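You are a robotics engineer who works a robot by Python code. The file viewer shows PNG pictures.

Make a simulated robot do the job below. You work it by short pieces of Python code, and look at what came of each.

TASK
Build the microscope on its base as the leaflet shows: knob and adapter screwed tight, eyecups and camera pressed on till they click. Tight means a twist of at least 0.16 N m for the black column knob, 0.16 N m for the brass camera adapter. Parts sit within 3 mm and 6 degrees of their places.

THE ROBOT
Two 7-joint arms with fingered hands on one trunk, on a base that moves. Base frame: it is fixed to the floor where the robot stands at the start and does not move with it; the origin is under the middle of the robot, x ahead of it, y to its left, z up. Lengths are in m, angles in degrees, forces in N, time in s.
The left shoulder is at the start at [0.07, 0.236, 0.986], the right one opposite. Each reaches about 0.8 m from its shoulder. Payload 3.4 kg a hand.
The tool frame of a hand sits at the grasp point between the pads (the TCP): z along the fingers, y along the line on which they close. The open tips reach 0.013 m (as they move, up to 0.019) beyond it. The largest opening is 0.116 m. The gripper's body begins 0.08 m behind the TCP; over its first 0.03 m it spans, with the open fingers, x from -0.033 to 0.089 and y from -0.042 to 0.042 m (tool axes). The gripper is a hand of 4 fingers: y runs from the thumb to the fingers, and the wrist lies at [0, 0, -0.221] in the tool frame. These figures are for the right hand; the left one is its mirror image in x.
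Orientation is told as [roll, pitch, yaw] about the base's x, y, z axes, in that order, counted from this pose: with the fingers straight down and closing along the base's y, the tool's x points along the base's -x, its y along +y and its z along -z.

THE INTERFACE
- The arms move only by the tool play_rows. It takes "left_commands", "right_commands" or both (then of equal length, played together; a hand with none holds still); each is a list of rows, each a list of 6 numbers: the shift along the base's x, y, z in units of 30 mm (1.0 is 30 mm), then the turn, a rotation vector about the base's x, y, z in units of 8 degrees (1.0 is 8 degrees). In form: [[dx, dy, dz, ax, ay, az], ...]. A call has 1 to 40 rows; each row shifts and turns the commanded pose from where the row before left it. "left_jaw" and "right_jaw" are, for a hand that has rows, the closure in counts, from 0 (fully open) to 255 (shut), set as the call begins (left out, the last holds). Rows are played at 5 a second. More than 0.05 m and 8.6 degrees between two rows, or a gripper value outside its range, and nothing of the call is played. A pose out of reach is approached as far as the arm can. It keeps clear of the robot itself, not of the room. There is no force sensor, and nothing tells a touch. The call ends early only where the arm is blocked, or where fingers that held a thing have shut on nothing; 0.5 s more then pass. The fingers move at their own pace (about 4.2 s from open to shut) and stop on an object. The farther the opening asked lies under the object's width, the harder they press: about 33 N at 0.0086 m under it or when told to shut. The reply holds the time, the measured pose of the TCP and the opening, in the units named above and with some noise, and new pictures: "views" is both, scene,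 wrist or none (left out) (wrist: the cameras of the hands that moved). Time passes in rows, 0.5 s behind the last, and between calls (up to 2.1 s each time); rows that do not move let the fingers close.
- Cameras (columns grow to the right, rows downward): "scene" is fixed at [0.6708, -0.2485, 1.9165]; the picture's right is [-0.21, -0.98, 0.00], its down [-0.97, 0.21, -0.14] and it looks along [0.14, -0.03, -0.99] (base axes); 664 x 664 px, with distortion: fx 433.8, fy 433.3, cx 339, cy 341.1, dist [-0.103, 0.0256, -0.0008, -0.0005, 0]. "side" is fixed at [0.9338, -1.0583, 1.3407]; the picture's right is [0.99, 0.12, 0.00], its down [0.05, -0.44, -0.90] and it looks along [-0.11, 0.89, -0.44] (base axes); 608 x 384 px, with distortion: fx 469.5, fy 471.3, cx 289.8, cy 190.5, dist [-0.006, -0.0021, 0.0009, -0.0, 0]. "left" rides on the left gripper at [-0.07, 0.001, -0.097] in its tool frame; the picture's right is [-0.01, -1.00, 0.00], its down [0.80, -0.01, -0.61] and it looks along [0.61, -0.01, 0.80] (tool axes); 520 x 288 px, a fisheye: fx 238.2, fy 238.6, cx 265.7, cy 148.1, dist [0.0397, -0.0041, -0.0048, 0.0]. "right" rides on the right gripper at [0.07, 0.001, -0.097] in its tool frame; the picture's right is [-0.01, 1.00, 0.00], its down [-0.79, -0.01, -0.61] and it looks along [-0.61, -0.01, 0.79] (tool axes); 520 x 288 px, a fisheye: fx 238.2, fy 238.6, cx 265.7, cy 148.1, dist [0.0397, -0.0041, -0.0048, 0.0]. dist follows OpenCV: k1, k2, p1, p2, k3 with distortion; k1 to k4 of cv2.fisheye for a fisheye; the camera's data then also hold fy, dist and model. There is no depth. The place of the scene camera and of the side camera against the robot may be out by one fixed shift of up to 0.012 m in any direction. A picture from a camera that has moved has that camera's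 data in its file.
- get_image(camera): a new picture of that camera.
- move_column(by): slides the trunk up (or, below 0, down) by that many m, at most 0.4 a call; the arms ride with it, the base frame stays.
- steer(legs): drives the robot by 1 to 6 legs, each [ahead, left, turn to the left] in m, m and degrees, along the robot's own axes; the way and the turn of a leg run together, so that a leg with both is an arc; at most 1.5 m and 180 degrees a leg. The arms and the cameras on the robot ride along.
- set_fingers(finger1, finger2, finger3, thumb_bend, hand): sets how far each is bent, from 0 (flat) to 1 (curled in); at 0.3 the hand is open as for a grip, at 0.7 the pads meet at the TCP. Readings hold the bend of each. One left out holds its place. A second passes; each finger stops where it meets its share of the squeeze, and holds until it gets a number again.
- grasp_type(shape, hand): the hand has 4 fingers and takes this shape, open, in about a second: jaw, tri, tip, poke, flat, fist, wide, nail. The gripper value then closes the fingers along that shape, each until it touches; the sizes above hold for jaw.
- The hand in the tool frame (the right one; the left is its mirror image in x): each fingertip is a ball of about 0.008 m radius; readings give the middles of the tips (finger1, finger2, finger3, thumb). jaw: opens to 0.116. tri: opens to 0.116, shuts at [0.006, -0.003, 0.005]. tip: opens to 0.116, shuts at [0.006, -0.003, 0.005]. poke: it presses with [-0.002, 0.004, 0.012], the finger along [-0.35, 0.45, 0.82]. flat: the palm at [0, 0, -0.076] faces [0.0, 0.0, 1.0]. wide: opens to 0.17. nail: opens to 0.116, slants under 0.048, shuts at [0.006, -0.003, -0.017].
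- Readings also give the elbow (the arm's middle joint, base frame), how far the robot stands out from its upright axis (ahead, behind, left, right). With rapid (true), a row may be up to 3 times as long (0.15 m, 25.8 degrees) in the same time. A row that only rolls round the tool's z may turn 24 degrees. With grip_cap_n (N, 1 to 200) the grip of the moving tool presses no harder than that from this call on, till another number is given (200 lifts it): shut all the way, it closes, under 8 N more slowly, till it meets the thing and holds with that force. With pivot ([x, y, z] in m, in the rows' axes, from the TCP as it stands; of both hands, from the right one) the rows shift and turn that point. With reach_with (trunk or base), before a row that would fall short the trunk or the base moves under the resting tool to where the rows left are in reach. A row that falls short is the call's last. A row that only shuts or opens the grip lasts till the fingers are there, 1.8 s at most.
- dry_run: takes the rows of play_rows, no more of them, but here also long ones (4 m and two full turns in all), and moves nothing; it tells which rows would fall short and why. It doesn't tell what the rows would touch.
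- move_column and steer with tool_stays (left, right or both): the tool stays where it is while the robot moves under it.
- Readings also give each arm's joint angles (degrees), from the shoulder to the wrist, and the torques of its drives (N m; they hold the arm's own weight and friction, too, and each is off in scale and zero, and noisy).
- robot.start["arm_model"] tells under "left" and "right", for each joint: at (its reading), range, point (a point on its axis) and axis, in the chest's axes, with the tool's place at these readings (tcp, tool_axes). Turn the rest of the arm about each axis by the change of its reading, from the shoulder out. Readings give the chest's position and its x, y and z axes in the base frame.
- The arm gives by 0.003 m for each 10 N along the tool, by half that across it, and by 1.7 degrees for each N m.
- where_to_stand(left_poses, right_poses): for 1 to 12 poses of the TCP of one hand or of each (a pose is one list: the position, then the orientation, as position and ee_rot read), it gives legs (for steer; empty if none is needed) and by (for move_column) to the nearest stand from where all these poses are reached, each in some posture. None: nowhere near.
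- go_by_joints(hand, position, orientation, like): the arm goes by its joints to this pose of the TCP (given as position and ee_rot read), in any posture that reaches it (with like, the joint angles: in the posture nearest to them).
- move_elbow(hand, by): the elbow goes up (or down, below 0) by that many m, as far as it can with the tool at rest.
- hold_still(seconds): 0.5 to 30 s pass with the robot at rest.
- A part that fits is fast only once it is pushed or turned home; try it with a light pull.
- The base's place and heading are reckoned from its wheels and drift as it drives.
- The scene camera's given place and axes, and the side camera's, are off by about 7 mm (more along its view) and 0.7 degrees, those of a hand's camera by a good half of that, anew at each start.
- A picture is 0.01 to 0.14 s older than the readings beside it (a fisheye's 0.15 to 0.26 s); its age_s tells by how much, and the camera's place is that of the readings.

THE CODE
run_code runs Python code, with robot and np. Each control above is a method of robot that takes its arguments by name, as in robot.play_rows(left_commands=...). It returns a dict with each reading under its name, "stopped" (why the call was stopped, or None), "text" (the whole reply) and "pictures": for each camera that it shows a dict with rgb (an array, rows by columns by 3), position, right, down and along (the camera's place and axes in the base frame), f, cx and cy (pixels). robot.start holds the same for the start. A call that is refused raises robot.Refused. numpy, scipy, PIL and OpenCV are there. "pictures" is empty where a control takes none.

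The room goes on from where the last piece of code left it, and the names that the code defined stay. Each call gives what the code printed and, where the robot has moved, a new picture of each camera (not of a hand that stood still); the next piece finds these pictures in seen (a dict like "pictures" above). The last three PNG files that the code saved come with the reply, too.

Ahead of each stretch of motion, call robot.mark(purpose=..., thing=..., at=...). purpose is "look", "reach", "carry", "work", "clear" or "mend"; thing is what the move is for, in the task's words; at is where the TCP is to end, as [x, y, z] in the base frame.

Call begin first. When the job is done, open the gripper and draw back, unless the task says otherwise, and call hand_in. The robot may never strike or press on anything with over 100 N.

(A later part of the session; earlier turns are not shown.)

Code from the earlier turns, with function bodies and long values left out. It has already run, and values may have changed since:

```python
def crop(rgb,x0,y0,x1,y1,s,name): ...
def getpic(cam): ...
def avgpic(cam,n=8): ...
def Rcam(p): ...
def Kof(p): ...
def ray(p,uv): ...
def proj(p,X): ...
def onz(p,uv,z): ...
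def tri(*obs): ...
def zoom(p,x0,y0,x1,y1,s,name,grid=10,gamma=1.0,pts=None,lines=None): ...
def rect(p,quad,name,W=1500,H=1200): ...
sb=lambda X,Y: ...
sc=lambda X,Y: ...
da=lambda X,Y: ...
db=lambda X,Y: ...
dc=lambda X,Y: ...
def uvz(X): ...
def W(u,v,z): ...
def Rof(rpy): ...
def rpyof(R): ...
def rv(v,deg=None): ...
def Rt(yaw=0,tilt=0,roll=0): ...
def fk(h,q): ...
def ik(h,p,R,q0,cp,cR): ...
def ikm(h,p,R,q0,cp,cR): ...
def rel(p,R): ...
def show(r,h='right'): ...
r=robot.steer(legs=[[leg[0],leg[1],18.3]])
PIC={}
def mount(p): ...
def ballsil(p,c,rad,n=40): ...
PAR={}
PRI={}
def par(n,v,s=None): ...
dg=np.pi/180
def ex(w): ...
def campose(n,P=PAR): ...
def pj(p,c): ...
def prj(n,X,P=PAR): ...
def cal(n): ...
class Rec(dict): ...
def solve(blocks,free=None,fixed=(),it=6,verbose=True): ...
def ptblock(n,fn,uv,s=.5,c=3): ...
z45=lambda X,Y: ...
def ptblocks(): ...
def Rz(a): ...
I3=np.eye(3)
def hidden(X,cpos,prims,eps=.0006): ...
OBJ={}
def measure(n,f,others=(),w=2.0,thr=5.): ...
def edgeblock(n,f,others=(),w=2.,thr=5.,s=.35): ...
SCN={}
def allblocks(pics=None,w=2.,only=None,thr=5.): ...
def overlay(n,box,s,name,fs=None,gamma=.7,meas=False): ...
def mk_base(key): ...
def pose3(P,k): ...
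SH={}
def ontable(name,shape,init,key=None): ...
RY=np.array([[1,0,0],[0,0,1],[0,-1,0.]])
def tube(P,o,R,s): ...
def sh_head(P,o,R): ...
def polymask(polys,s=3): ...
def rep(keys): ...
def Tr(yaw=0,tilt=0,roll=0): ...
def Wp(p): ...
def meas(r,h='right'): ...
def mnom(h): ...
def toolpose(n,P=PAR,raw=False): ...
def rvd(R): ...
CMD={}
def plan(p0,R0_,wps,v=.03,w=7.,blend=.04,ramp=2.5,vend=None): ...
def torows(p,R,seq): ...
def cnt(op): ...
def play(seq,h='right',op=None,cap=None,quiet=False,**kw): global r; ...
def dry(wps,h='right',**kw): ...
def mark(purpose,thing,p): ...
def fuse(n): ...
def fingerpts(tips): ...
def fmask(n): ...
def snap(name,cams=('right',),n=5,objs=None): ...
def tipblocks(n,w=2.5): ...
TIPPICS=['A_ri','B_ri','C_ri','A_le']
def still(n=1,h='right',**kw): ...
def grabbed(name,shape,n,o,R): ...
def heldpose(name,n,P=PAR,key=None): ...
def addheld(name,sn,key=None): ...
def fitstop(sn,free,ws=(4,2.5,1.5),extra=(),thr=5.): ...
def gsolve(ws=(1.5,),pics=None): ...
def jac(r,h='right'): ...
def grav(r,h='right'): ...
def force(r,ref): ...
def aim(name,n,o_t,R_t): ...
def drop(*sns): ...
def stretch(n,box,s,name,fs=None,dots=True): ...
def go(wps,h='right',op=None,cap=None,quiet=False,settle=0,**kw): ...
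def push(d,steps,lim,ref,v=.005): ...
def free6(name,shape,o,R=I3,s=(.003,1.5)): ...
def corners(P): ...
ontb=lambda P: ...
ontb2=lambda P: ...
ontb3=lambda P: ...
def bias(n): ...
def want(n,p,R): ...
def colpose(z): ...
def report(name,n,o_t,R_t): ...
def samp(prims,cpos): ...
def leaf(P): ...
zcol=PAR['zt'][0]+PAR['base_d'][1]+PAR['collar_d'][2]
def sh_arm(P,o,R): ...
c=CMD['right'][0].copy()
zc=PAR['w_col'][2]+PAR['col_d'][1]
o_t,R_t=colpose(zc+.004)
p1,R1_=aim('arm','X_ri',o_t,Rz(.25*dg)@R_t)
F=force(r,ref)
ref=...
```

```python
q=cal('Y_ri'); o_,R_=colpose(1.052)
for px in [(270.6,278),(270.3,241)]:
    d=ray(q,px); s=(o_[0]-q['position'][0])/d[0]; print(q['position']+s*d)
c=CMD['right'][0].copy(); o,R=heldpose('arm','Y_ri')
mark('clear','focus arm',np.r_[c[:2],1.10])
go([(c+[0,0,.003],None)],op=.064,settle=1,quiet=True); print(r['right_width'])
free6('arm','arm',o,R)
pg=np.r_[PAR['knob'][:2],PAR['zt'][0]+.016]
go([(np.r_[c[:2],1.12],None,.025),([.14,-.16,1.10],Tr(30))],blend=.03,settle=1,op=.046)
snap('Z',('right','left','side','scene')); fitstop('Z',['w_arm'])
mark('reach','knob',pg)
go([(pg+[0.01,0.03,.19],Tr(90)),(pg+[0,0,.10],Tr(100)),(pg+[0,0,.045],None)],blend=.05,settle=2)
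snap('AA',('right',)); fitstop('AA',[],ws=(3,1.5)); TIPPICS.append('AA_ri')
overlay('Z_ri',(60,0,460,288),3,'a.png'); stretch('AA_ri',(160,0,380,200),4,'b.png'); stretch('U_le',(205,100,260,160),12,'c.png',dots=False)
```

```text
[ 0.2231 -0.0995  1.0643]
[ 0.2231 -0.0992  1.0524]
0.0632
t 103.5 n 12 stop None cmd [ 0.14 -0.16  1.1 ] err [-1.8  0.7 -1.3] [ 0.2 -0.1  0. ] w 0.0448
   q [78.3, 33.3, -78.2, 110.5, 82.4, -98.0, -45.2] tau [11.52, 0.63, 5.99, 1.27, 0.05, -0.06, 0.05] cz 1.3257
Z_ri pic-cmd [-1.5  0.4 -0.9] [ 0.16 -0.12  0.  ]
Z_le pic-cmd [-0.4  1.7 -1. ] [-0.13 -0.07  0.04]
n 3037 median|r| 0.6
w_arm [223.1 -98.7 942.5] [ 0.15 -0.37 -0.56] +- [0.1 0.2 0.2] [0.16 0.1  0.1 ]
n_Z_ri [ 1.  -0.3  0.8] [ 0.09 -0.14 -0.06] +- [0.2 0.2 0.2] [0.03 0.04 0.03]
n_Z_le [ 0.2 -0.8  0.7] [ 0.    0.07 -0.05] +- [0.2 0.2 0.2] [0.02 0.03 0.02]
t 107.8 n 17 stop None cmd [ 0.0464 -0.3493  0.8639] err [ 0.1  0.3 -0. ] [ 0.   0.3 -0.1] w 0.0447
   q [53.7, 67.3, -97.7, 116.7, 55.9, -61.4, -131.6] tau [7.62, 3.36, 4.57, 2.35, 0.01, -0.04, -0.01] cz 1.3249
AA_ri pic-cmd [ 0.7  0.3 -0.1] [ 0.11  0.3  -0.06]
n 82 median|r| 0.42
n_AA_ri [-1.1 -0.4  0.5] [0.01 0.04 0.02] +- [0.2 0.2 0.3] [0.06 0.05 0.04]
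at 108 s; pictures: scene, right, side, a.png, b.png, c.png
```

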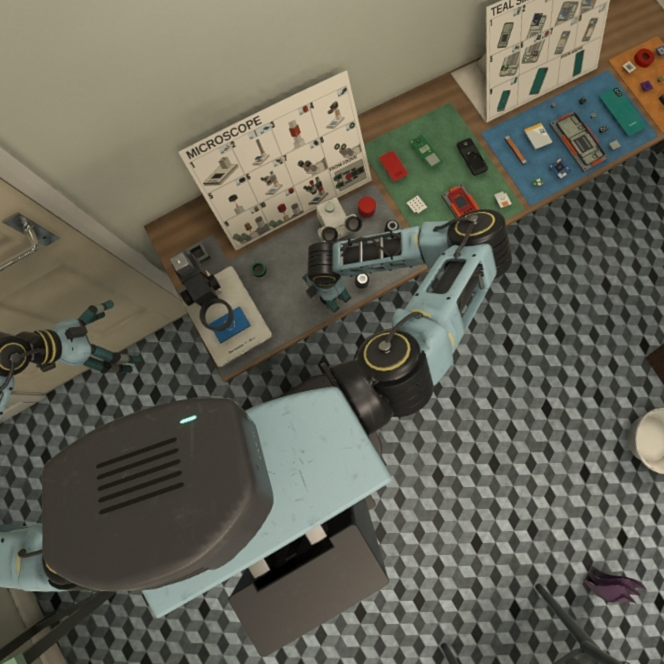

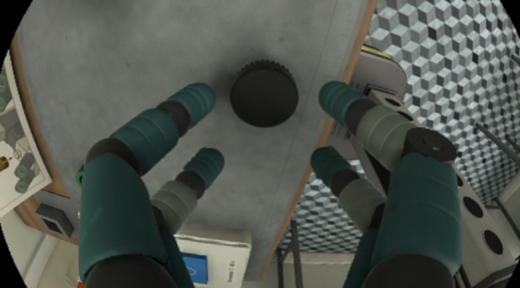

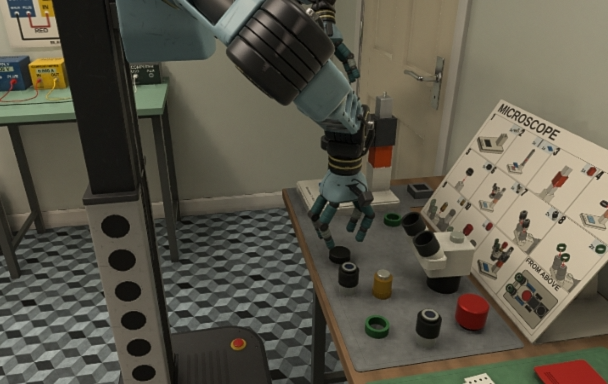

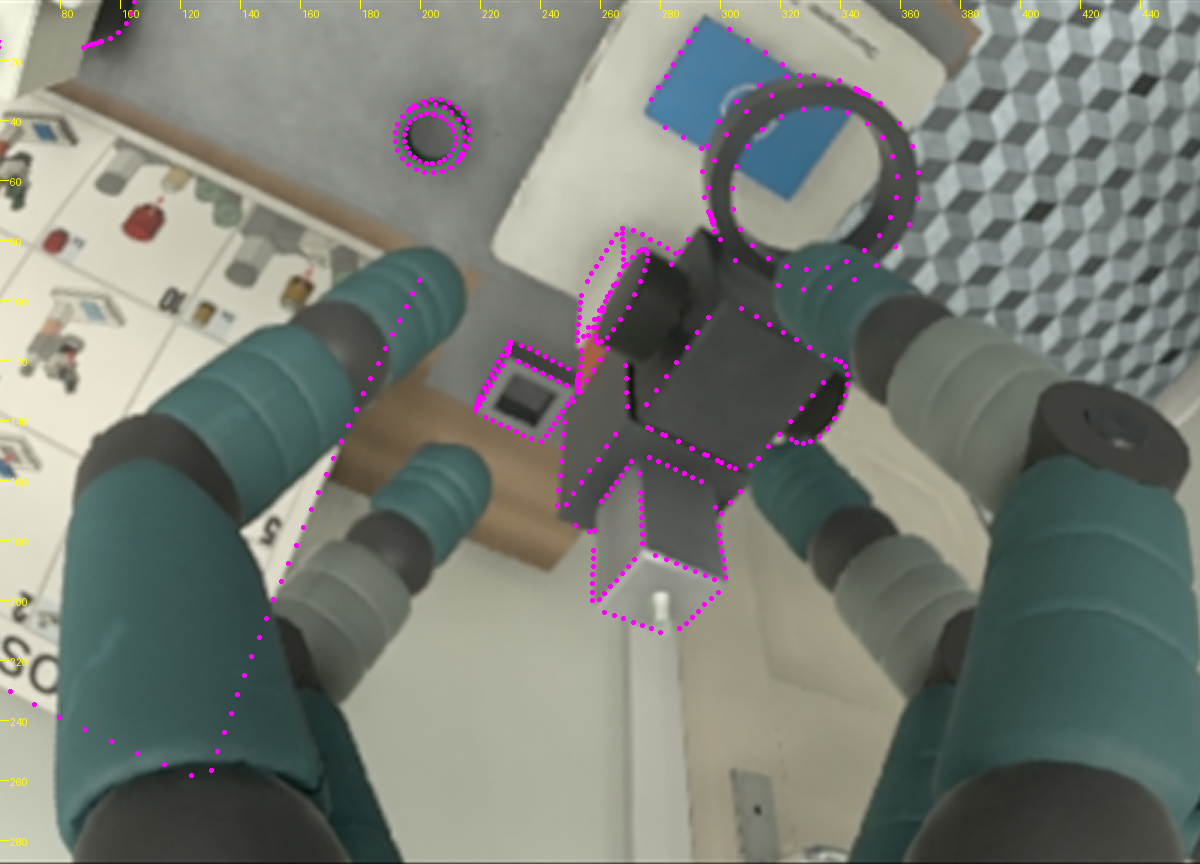

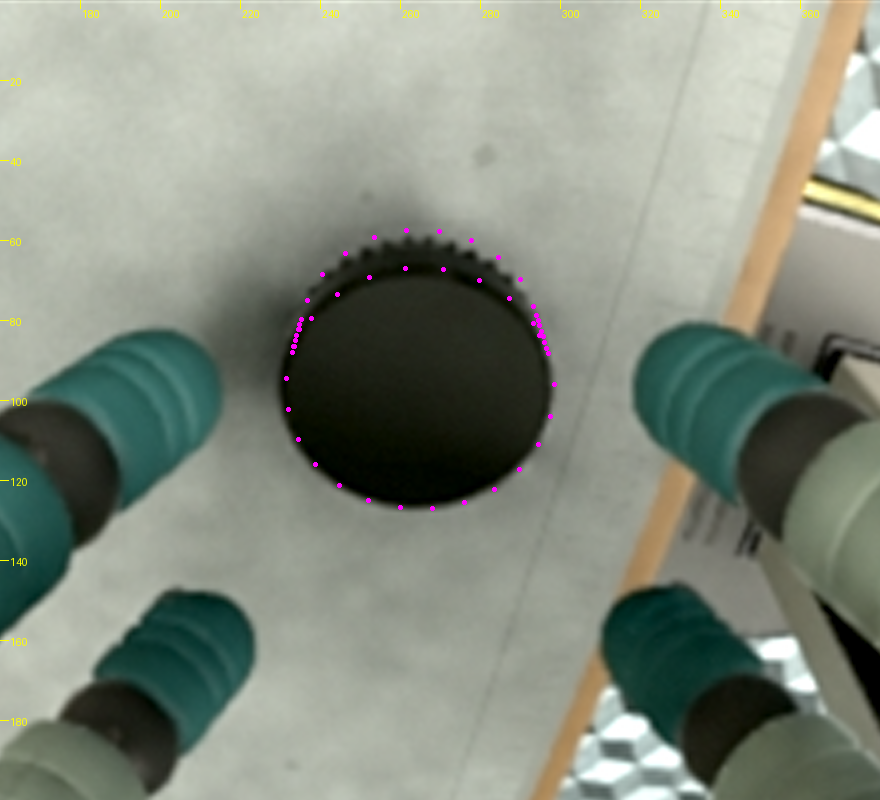

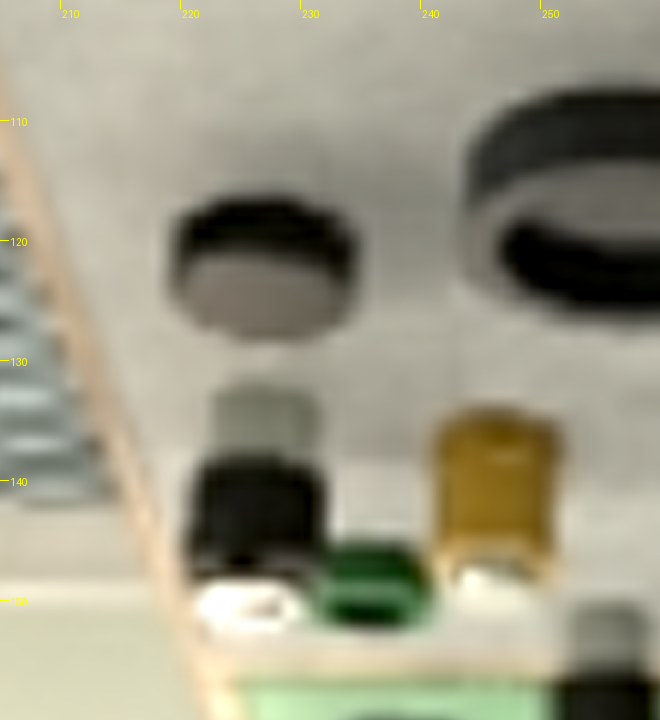

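```python
par('knob_d',[.0207,.020,.005,.012],[.001,.002,.002,.003])
SH['knob']=lambda P,o,R:(lambda d:[('cyl',o,R,(d[0],d[2],d[1]),'tbs'),('cyl',o,R,(d[3],0,d[2]),'')])(P['knob_d'])
gsolve((2,1.5)); rep(['m_right','zt','knob','knob_d','n_AA_ri','w_col','w_arm'])
pg=np.r_[PAR['knob'][:2],PAR['zt'][0]+.0165]
p1,R1_=want('AA_ri',pg,Tr(100)); print(p1)
go([(p1+[0,0,.025],R1_),(p1,None)],op=.04,v=.012,blend=.015); ref=r
still(1,op=0,cap=10); print(r['right_fingertips'],force(r,ref))
snap('AB',('right',),n=4); drop('AB')
grabbed('knob','knob','AB_ri',*pose3(PAR,'knob'))
SCN['AB_ri']=list(OBJ.values()); addheld('knob','AB'); fitstop('AB',['h_knob']); stretch('AB_ri',(160,40,380,220),4,'b.png'); drop('AB')
```

```text
n 22492 median|r| 0.53
n 21846 median|r| 0.51
m_right [-1.2  0.8  8.7] [-0.2   0.22  0.17] +- [0.1 0.1 0.2] [0.03 0.04 0.03]
zt [802.8]
knob [  46.8 -349.2]
knob_d [20.6 19.8  6.7 12. ]
n_AA_ri [-1.5 -0.1  0.2] [ 0.03  0.04 -0.05] +- [0.2 0.3 0.3] [0.06 0.05 0.04]
w_col [223.1 -98.6 824.7] [ 0.03 -0.03 -1.02] +- [0.3 0.4 0.4] [0.12 0.08 0.23]
w_arm [223.2 -98.6 942.3] [ 0.19 -0.4  -0.54] +- [0.2 0.3 0.3] [0.16 0.11 0.11]
[ 0.0476 -0.3495  0.8192]
t 109.4 n 6 stop None cmd [ 0.0476 -0.3495  0.8192] err [ 0.5  0.5 -0.7] [0.1 0.3 0.3] w 0.0392
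   q [49.7, 62.2, -99.2, 108.6, 52.4, -56.3, -131.5] tau [7.01, 3.56, 3.93, 2.32, -0.09, 0.05, 0.05] cz 1.3249
t 110.7 n 1 stop None cmd [ 0.0476 -0.3495  0.8192] err [ 0.5  0.4 -0.6] [0.2 0.2 0.3] w 0.0201
   q [49.7, 62.3, -99.2, 108.7, 52.3, -56.3, -131.4] tau [7.43, 3.63, 4.14, 2.59, -0.02, -0.04, 0.01] cz 1.3249
[[0.019, 0.0184, 0.0044], [-0.0193, 0.0179, 0.0037], [-0.0193, -0.0171, 0.0037], [0.0193, -0.0162, 0.0038]] [-0.4  -0.16  2.24  0.02  0.06  0.04]
AB_ri pic-cmd [-0.2  0.1 -0.2] [0.09 0.29 0.33]
n 96 median|r| 0.29
h_knob [ 0.8  0.5 14. ] [ 0.23 -0.55  0.  ] +- [0.6 0.5 0.6] [1.76 0.89 2.  ]
n_AB_ri [ 0.  -0.1 -0. ] [-0.01  0.   -0.03] +- [0.3 0.3 0.3] [0.06 0.06 0.05]
at 111 s; pictures: scene, right, side, b.png
```

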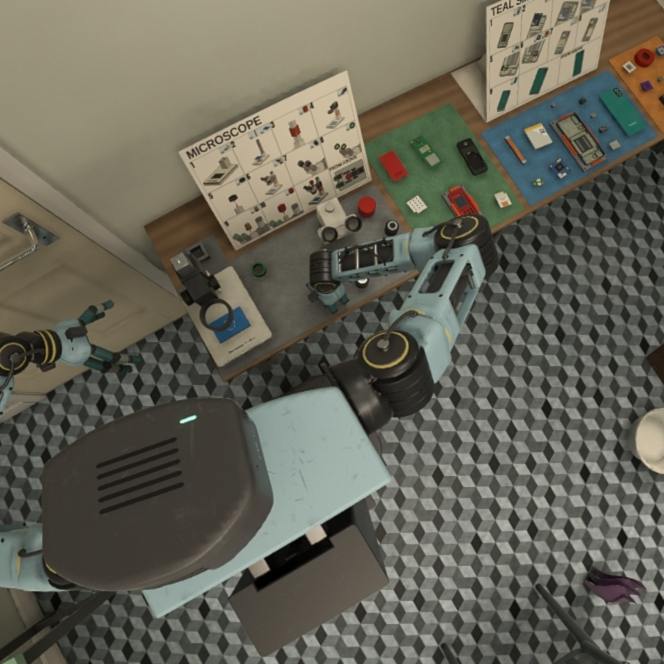

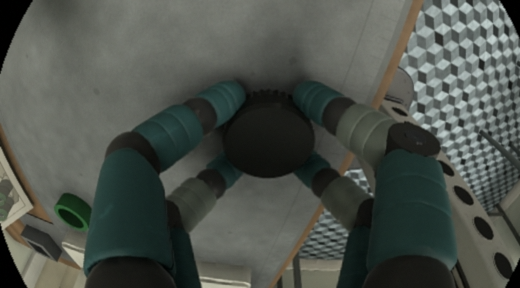

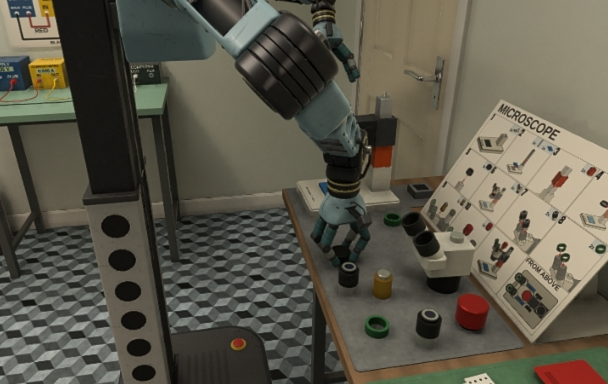

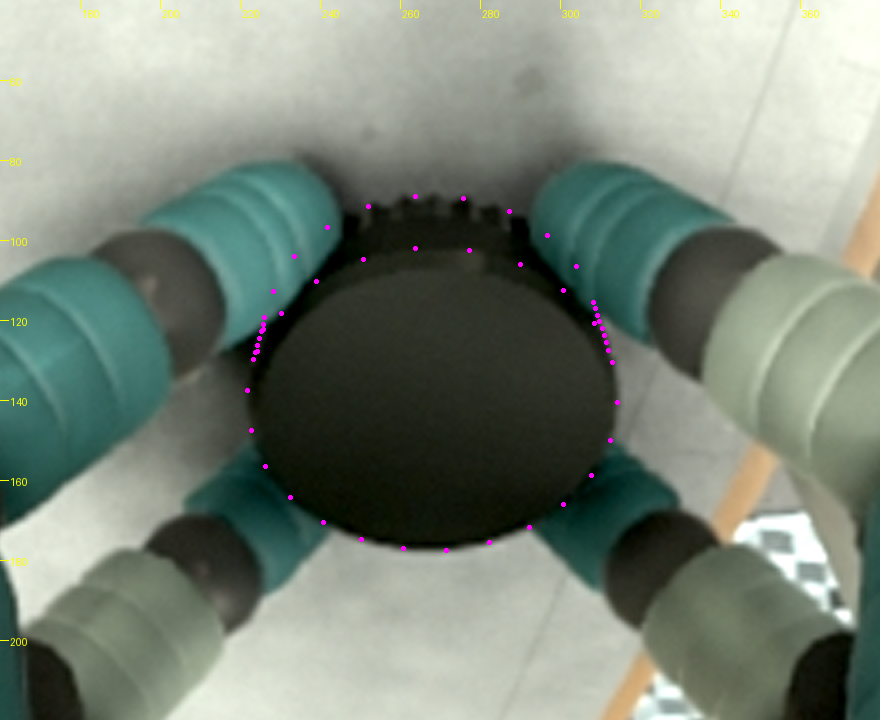

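```python
print(PRI['h_knob'][0])
PRI['h_knob']=(np.r_[0,.0005,PRI['h_knob'][0][2],0,0,0],np.array([.0005,.002,.001,1*dg,1*dg,.1*dg])); PAR['h_knob'][:]=PRI['h_knob'][0]
stud=np.array([.2231,-.0989,1.0643]); c=CMD['right'][0].copy()
p1=stud+[.0005,0,.0165+.006]
wp=[(c+[0,0,.03],None,.012),(c+[0.01,0.02,.16],None),(p1+[-.05,-.07,.025],Tr(132)),(p1+[0,0,.025],None,.02),(p1,None,.008)]
dry(wp)
mark('carry','knob',p1-[0,0,.018])
go(wp,blend=.025,settle=3); ref=r
snap('AC',('right','left','side')); addheld('knob','AC'); fitstop('AC',['h_knob','knob_d'],ws=(3,2,1.5))
def axisrep(name,n,o_t,R_t=I3):
    o,R=heldpose(name,n); print('offset',(R_t.T@(o-o_t)*1000).round(1),'axis lean deg',(R_t.T@R[:,2]/dg)[:2].round(2))
axisrep('knob','AC_ri',stud)
stretch('AC_ri',(160,20,380,220),4,'a.png'); stretch('AC_le',(280,170,370,250),10,'b.png',dots=False); stretch('AC_si',(355,60,415,120),10,'c.png')
```

```text
[-0.0003  0.0006  0.0162  0.      0.      0.    ]
every row is in reach
right fingertips at the last pose, as now bent (base frame): [[1.033, -0.019, 1.082], [1.0, 0.0, 1.082], [1.018, 0.031, 1.082], [1.05, 0.011, 1.082]]
t 117.3 n 27 stop None cmd [ 0.2236 -0.0989  1.0868] err [-1.6  0.2 -0.1] [0.  0.3 0.3] w 0.0208
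   q [82.6, 14.4, -83.2, 79.5, 82.2, -93.5, -158.6] tau [13.85, 0.21, 6.31, 1.22, -0.02, -0.01, 0.04] cz 1.3272
AC_ri pic-cmd [-0.6 -0.2 -0.2] [0.   0.28 0.25]
AC_le pic-cmd [-0.7  0.9 -0.3] [-0.06 -0.03  0.04]
n 2153 median|r| 0.58
h_knob [ 0.4 -0.6 15.6] [ 0.43 -1.16  0.  ] +- [0.3 0.2 0.8] [0.55 0.59 0.1 ]
knob_d [19.6 21.4  6.  12. ]
n_AC_ri [ 0.6  1.1 -0.1] [ 0.06  0.06 -0.07] +- [0.2 0.2 0.3] [0.04 0.04 0.06]
n_AC_le [ 0.5  0.3 -0.1] [-0.02  0.03  0.  ] +- [0.2 0.2 0.2] [0.02 0.03 0.02]
offset [1.1 1.3 6.7] axis lean deg [ 0.86 -1.22]
at 117 s; pictures: scene, right, side, a.png, b.png, c.png
```

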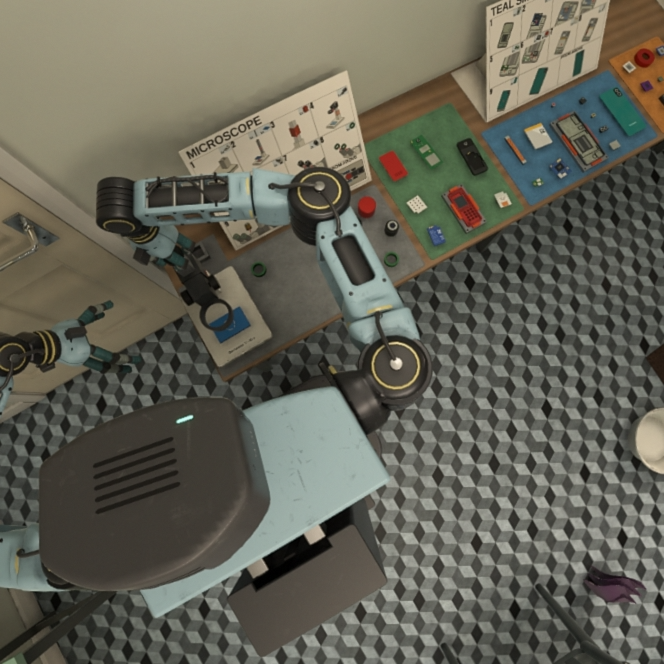

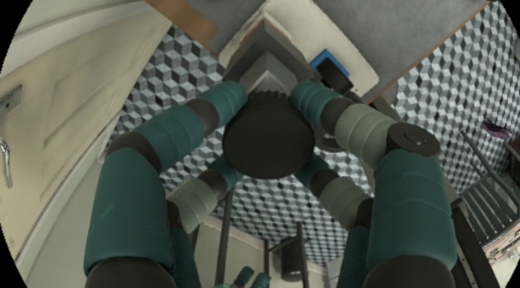

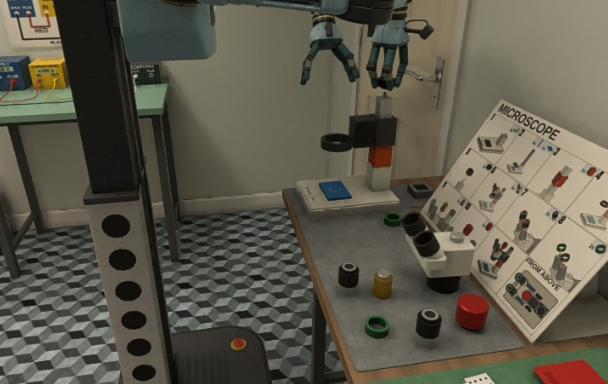

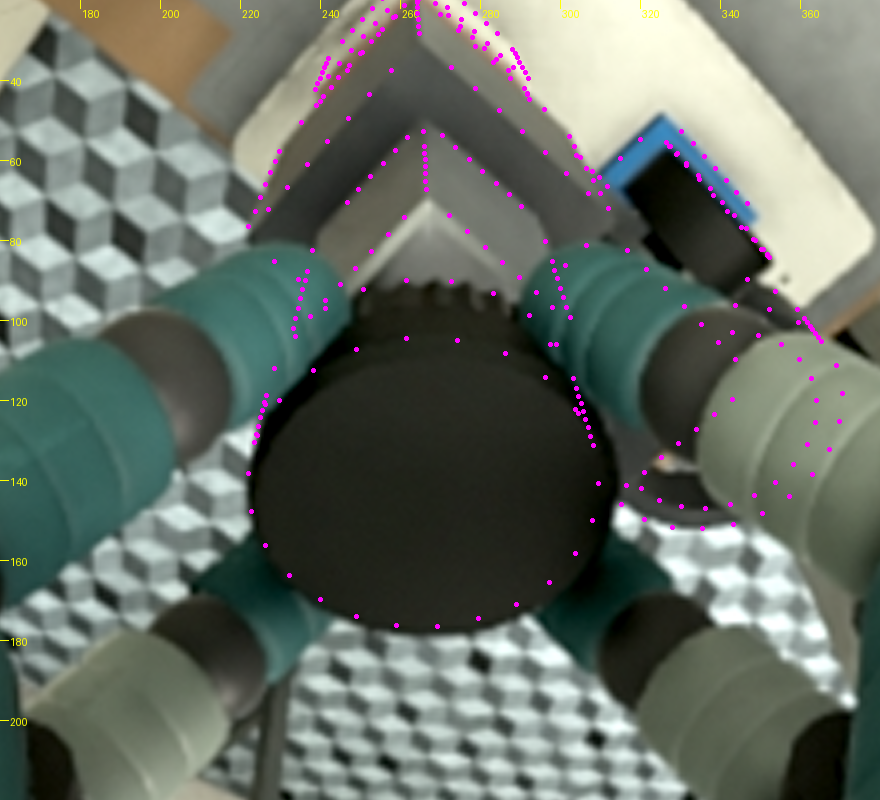

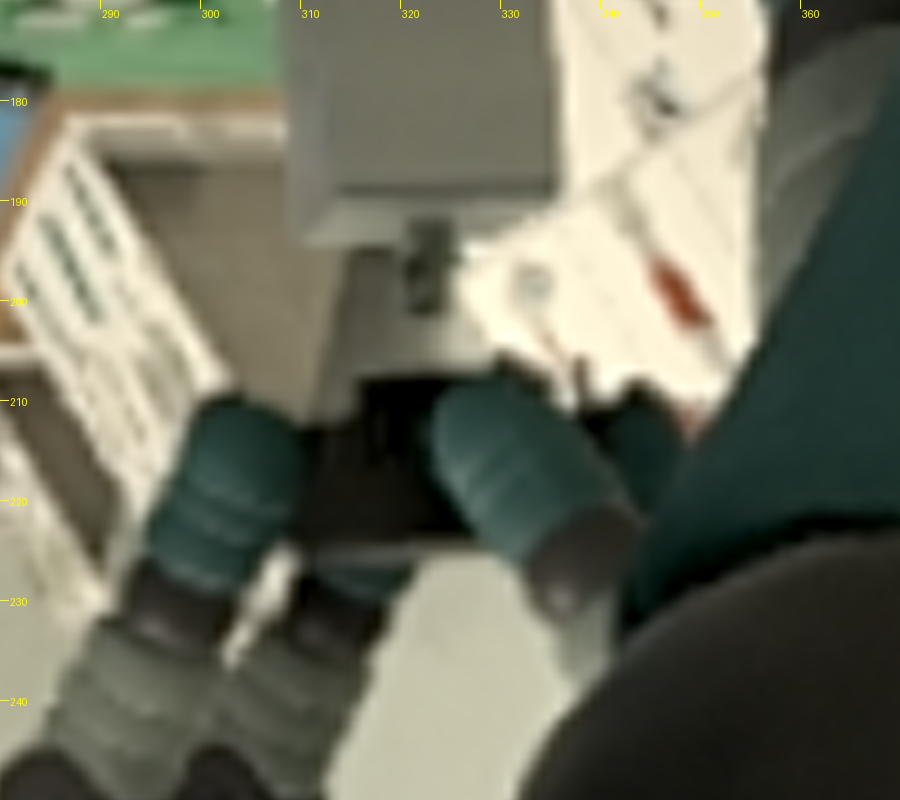

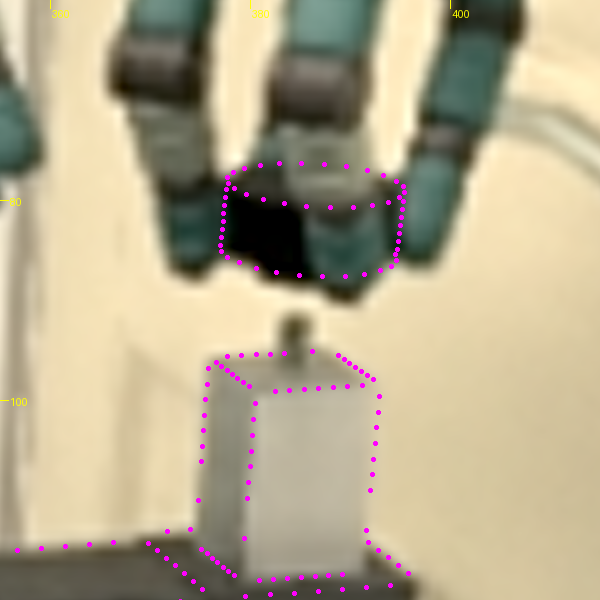

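```python
PAR['knob_d'][:]=[.0208,.021,.005,.008]; PAR['h_knob'][:]=[.0002,.0005,.0162,0,0,0]
axisrep('knob','AC_ri',colpose(1.0643)[0]); drop('AC')
c=CMD['right'][0].copy(); Rk=ex(np.array([0,-.25,0])*dg)@CMD['right'][1]
go([(c+[-.0002,-.0002,-.008],Rk)],v=.003); print(force(r,ref))
if force(r,ref)[2]>-3.5: push([0,0,-1],[.003,.003,.003,.003],3.5,ref,v=.003)
snap('AD',('right','left'),n=4); drop('AD'); print(r['right_fingertips'])
stretch('AD_le',(280,170,370,250),10,'b.png',dots=False)
```

```text
offset [0.3 0.4 6.1] axis lean deg [ 0.4  -0.08]
t 118.8 n 5 stop None cmd [ 0.2234 -0.0991  1.0788] err [-1.  -0.6 -0.8] [-0.4  0.2  0.2] w 0.0208
   q [81.9, 14.4, -83.8, 79.8, 81.2, -92.8, -158.3] tau [13.82, 0.23, 6.11, 1.27, -0.06, 0.03, 0.06] cz 1.3272
[-0.02  0.15 -0.39  0.05  0.02 -0.02]
cmd [ 0.2234 -0.0991  1.0758] err [-0.5 -0.2 -1. ] F [ 0.05  0.11  1.54 -0.1   0.09  0.03] w 0.0208
cmd [ 0.2234 -0.0991  1.0728] err [-0.  -0.4 -1.3] F [ 0.41 -0.3   1.34 -0.03  0.05  0.03] w 0.0208
cmd [ 0.2234 -0.0991  1.0698] err [-0.1 -0.6  1.2] F [ 0.8  -0.66 -3.33 -0.15  0.11  0.05] w 0.0208
cmd [ 0.2234 -0.0991  1.0668] err [ 0.1 -1.8  2.9] F [  0.47  -0.3  -10.05  -0.16   0.08   0.04] w 0.0215
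AD_ri pic-cmd [-0.5 -0.9  3.9] [-0.19  0.08  0.15]
AD_le pic-cmd [-1.7  1.4 -0.5] [-0.11 -0.06  0.1 ]
[[0.0197, 0.0169, 0.0032], [-0.0186, 0.0168, 0.005], [-0.0193, -0.0171, 0.0037], [0.0193, -0.0162, 0.0038]]
at 123 s; pictures: scene, right, side, b.png
```

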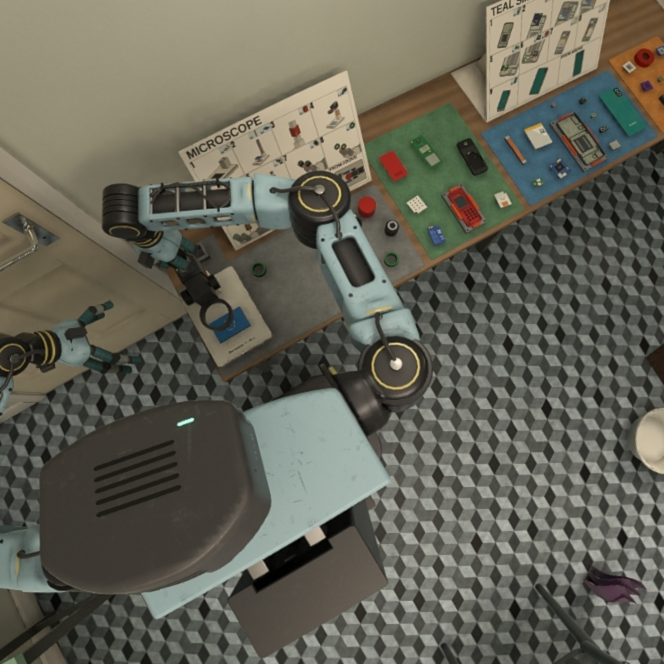

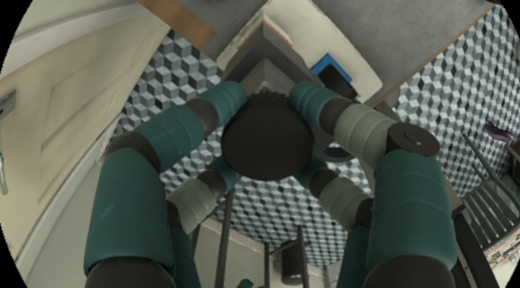

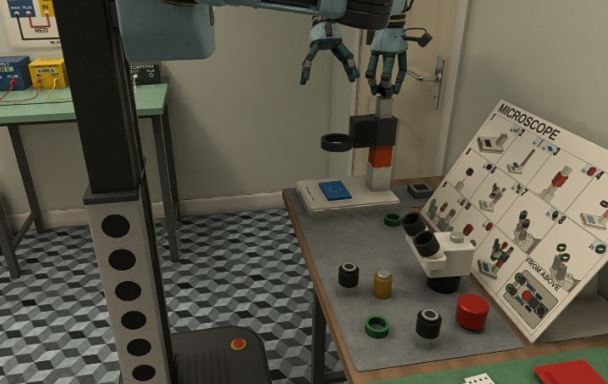

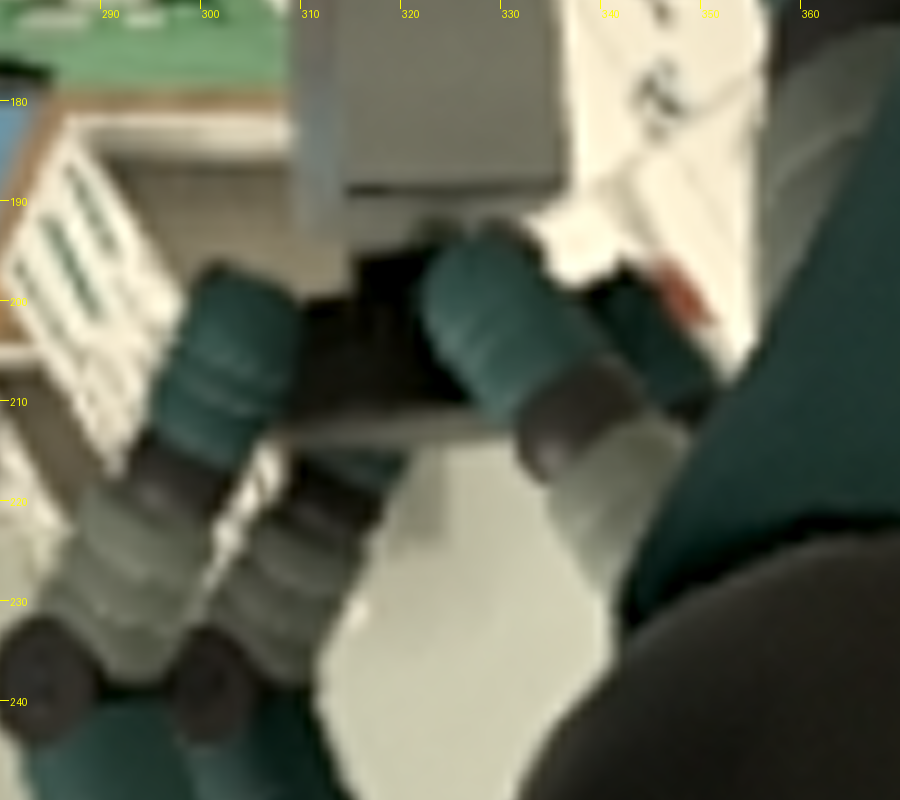

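```python
def turn(deg,dz=0.,w=8.,op=None,cap=None,dxy=(0,0)):
    p,R=CMD['right']; n=int(np.ceil(abs(deg)/w)); 
    seq=[(p+np.r_[dxy,dz]*(i+1)/n, R@ex(np.array([0,0,deg*dg*(i+1)/n]))) for i in range(n)]
    play(seq,op=op,cap=cap,quiet=True); pm,Rm=meas(r)
    print('q7',r['right_joint angles'][6],'tau7',r['right_joint torques'][6],'z',pm[2].round(4),'cmdz',CMD['right'][0][2].round(4),'err',((pm-CMD['right'][0])*1000).round(1),rvd(Rm@CMD['right'][1].T).round(1),'F',force(r,ref)[:3],'w',r['right_width'],r['stopped'])
    return r['right_joint torques'][6]
mark('work','knob',CMD['right'][0])
t=turn(24,.0022,dxy=(0,.0004))
for k in range(2):
    if t<.15: t=turn(48,-.0002)
snap('AE',('right','left'),n=4); drop('AE')
stretch('AE_le',(280,170,370,250),8,'b.png',dots=False)
```

```text
q7 -134.5 tau7 0.08 z 1.0698 cmdz 1.069 err [ 0.7 -2.1  0.8] [-0.1 -0.   0.1] F [ 0.42 -0.86 -3.68] w 0.0216 None
q7 -87.0 tau7 0.07 z 1.0697 cmdz 1.0688 err [ 0.6 -2.1  0.9] [0.  0.1 0.3] F [ 0.17 -0.47 -3.68] w 0.0215 None
q7 -39.4 tau7 0.07 z 1.0695 cmdz 1.0686 err [ 0.5 -2.1  0.9] [0.2 0.2 0.1] F [ 0.33 -0.94 -3.71] w 0.0215 None
AE_ri pic-cmd [ 0.3 -1.6  1.3] [0.12 0.2  0.09]
AE_le pic-cmd [-1.3  1.4 -0.4] [-0.11 -0.01  0.07]
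at 128 s; pictures: scene, right, side, b.png
```

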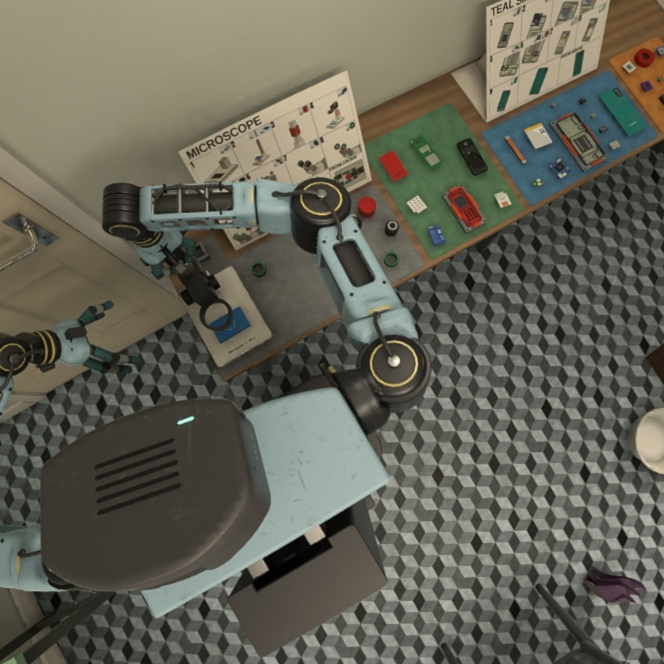

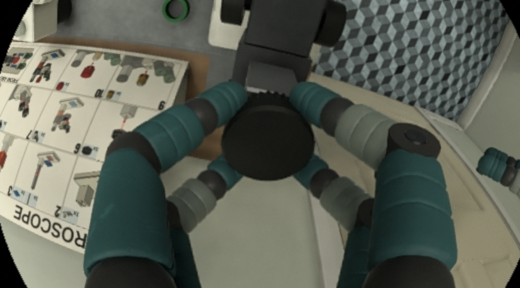

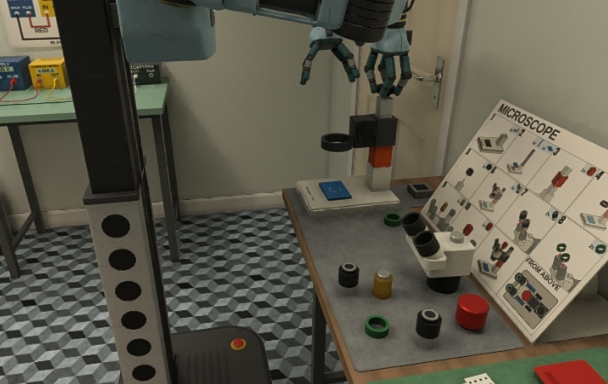

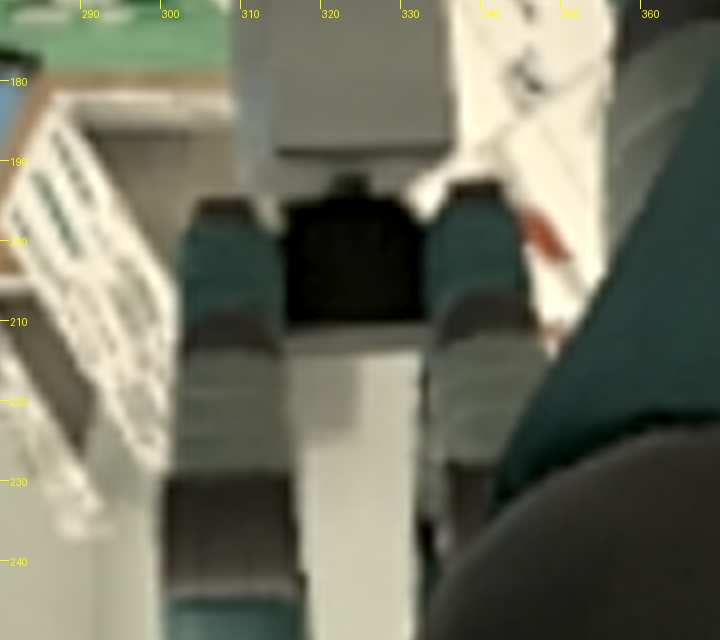

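```python
def prof(n,c0,c1,r0,r1):
    g=PIC[n]['rgbf'][r0:r1,c0:c1].mean((1,2)); return g
for k in range(2):
    if t<.15: t=turn(102,-.0005,w=12)
snap('AF',('right','left'),n=6); drop('AF')
for n in ['AD_le','AE_le','AF_le']: print(n,prof(n,317,321,185,217).round().astype(int))
stretch('AF_le',(280,170,370,250),8,'b.png',dots=False)
```

```text
q7 61.4 tau7 0.08 z 1.0711 cmdz 1.0681 err [-0.9  0.2  3. ] [ 0.3 -0.1  0.1] F [-0.72 -0.04 -6.35] w 0.0215 None
q7 160.4 tau7 0.11 z 1.069 cmdz 1.0676 err [-0.8  0.5  1.4] [0.2 0.  0.2] F [-0.16  0.27 -5.85] w 0.0211 None
AF_ri pic-cmd [-0.7  0.   1.9] [0.14 0.04 0.22]
AF_le pic-cmd [-1.5  1.4 -0.4] [-0.11 -0.06  0.1 ]
AD_le [78 80 80 69 38 60 70 73 73 67 38  9  2  4  7  7  9 10 10 11 12 13 13 13 13 17 26 42 58 57 40 27]
AE_le [80 81 82 71 37 50 67 73 73 64 28  6  3  4  4  5  5  5  4  4  5  4  4  4  3  6 25 48 60 61 81 87]
AF_le [79 80 81 68 32 66 76 56 32 27 28 32 32 32 32 32 32 31 30 31 32 31 25 23 24 25 30 41 55 59 62 67]
at 132 s; pictures: scene, right, side, b.png
```

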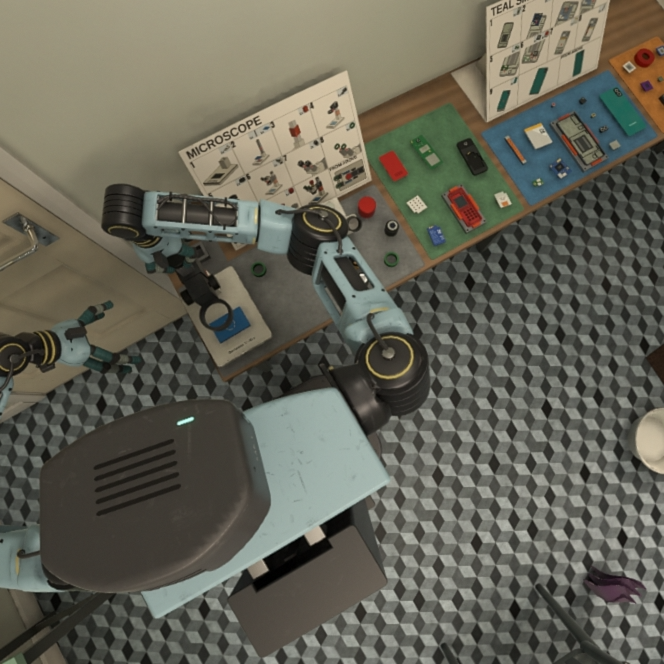

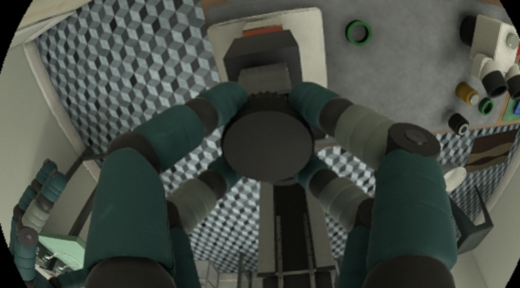

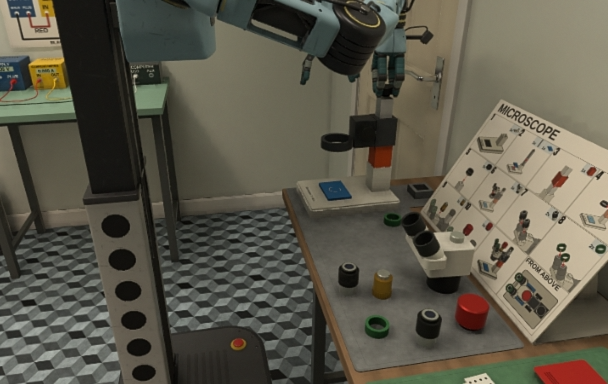

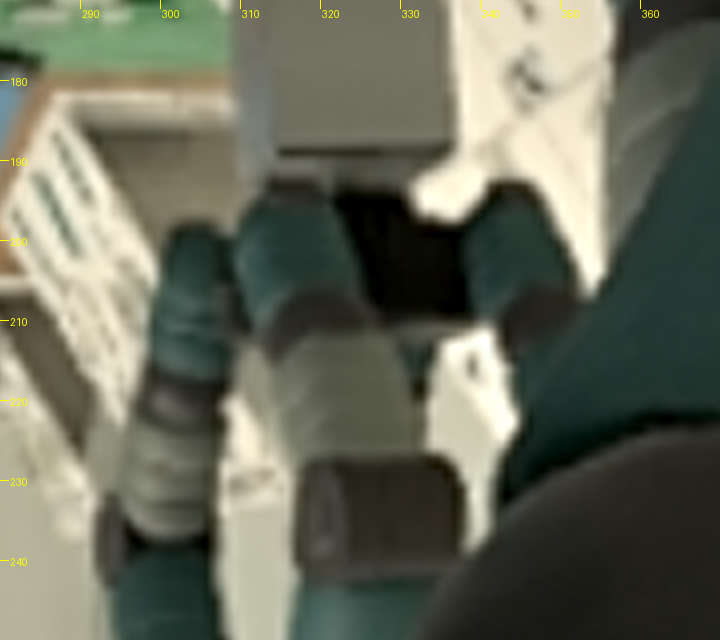

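```python
def rewind(z,op,cap,deg=-322):
    p,R=CMD['right']
    play([(np.r_[p[:2],z],R)],op=op,quiet=True); print('open',r['right_width'])
    turn(deg,0,w=23.5)
rewind(1.0705,.04,10); ref=r
snap('AG',('right','left'),n=6); fitstop('AG',[]); drop('AG')
print(prof('AG_le',317,321,185,217).round().astype(int)); print(toolpose('AG_ri')[0])
stretch('AG_le',(280,170,370,250),8,'b.png',dots=False)
still(1,op=0,cap=10); print(r['right_fingertips'])
t=turn(108,-.002,w=12)
if t<.15: t=turn(108,-.0006,w=12)
snap('AH',('right','left'),n=6); drop('AH'); stretch('AH_le',(280,170,370,250),8,'c.png',dots=False)
```

```text
open 0.0353
q7 -156.6 tau7 0.04 z 1.0684 cmdz 1.0705 err [ 0.2 -1.  -2.1] [-0.2  0.2  0.3] F [-0.27  0.66  0.73] w 0.0412 None
AG_ri pic-cmd [-0.2 -0.5 -1.6] [-0.18  0.22  0.29]
AG_le pic-cmd [-0.6  0.6 -0.2] [-0.05 -0.05  0.03]
n 1012 median|r| 0.84
n_AG_ri [-0.4  0.1 -0. ] [ 0.05 -0.01 -0.08] +- [0.2 0.2 0.3] [0.04 0.04 0.06]
n_AG_le [0.4 0.6 0.1] [-0.01  0.04  0.01] +- [0.2 0.2 0.2] [0.02 0.03 0.02]
[82 83 85 76 47 51 60 65 68 57 13  1  5 10 13 13 13 13 14 15 15 16 16 17 16 18 45 74 72 72 86 88]
[ 0.2229 -0.0989  1.0689]
t 138.9 n 1 stop None cmd [ 0.2234 -0.0987  1.0705] err [-0.9 -0.9 -0.5] [-0.1  0.2 -0. ] w 0.0193
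   q [82.1, 14.5, -85.4, 79.6, 81.7, -91.1, -156.4] tau [14.31, -1.0, 6.35, 1.02, 0.02, 0.04, -0.02] cz 1.3252
[[0.0192, 0.018, 0.0039], [-0.019, 0.0204, 0.0046], [-0.0194, -0.0185, 0.0044], [0.0192, -0.0142, 0.0047]]
q7 -49.4 tau7 0.05 z 1.0696 cmdz 1.0685 err [-0.9 -0.6  1.1] [0.2 0.2 0.2] F [ 2.59 -0.22 -2.2 ] w 0.0189 None
q7 57.5 tau7 0.04 z 1.0675 cmdz 1.0679 err [-0.4 -0.1 -0.4] [ 0.1 -0.   0. ] F [ 0.27 -2.52 -4.34] w 0.0189 None
AH_ri pic-cmd [-0.8 -0.2  0.1] [ 0.09 -0.04  0.01]
AH_le pic-cmd [-1.2  1.4  0. ] [-0.06 -0.05  0.03]
at 144 s; pictures: scene, right, side, b.png, c.png
```

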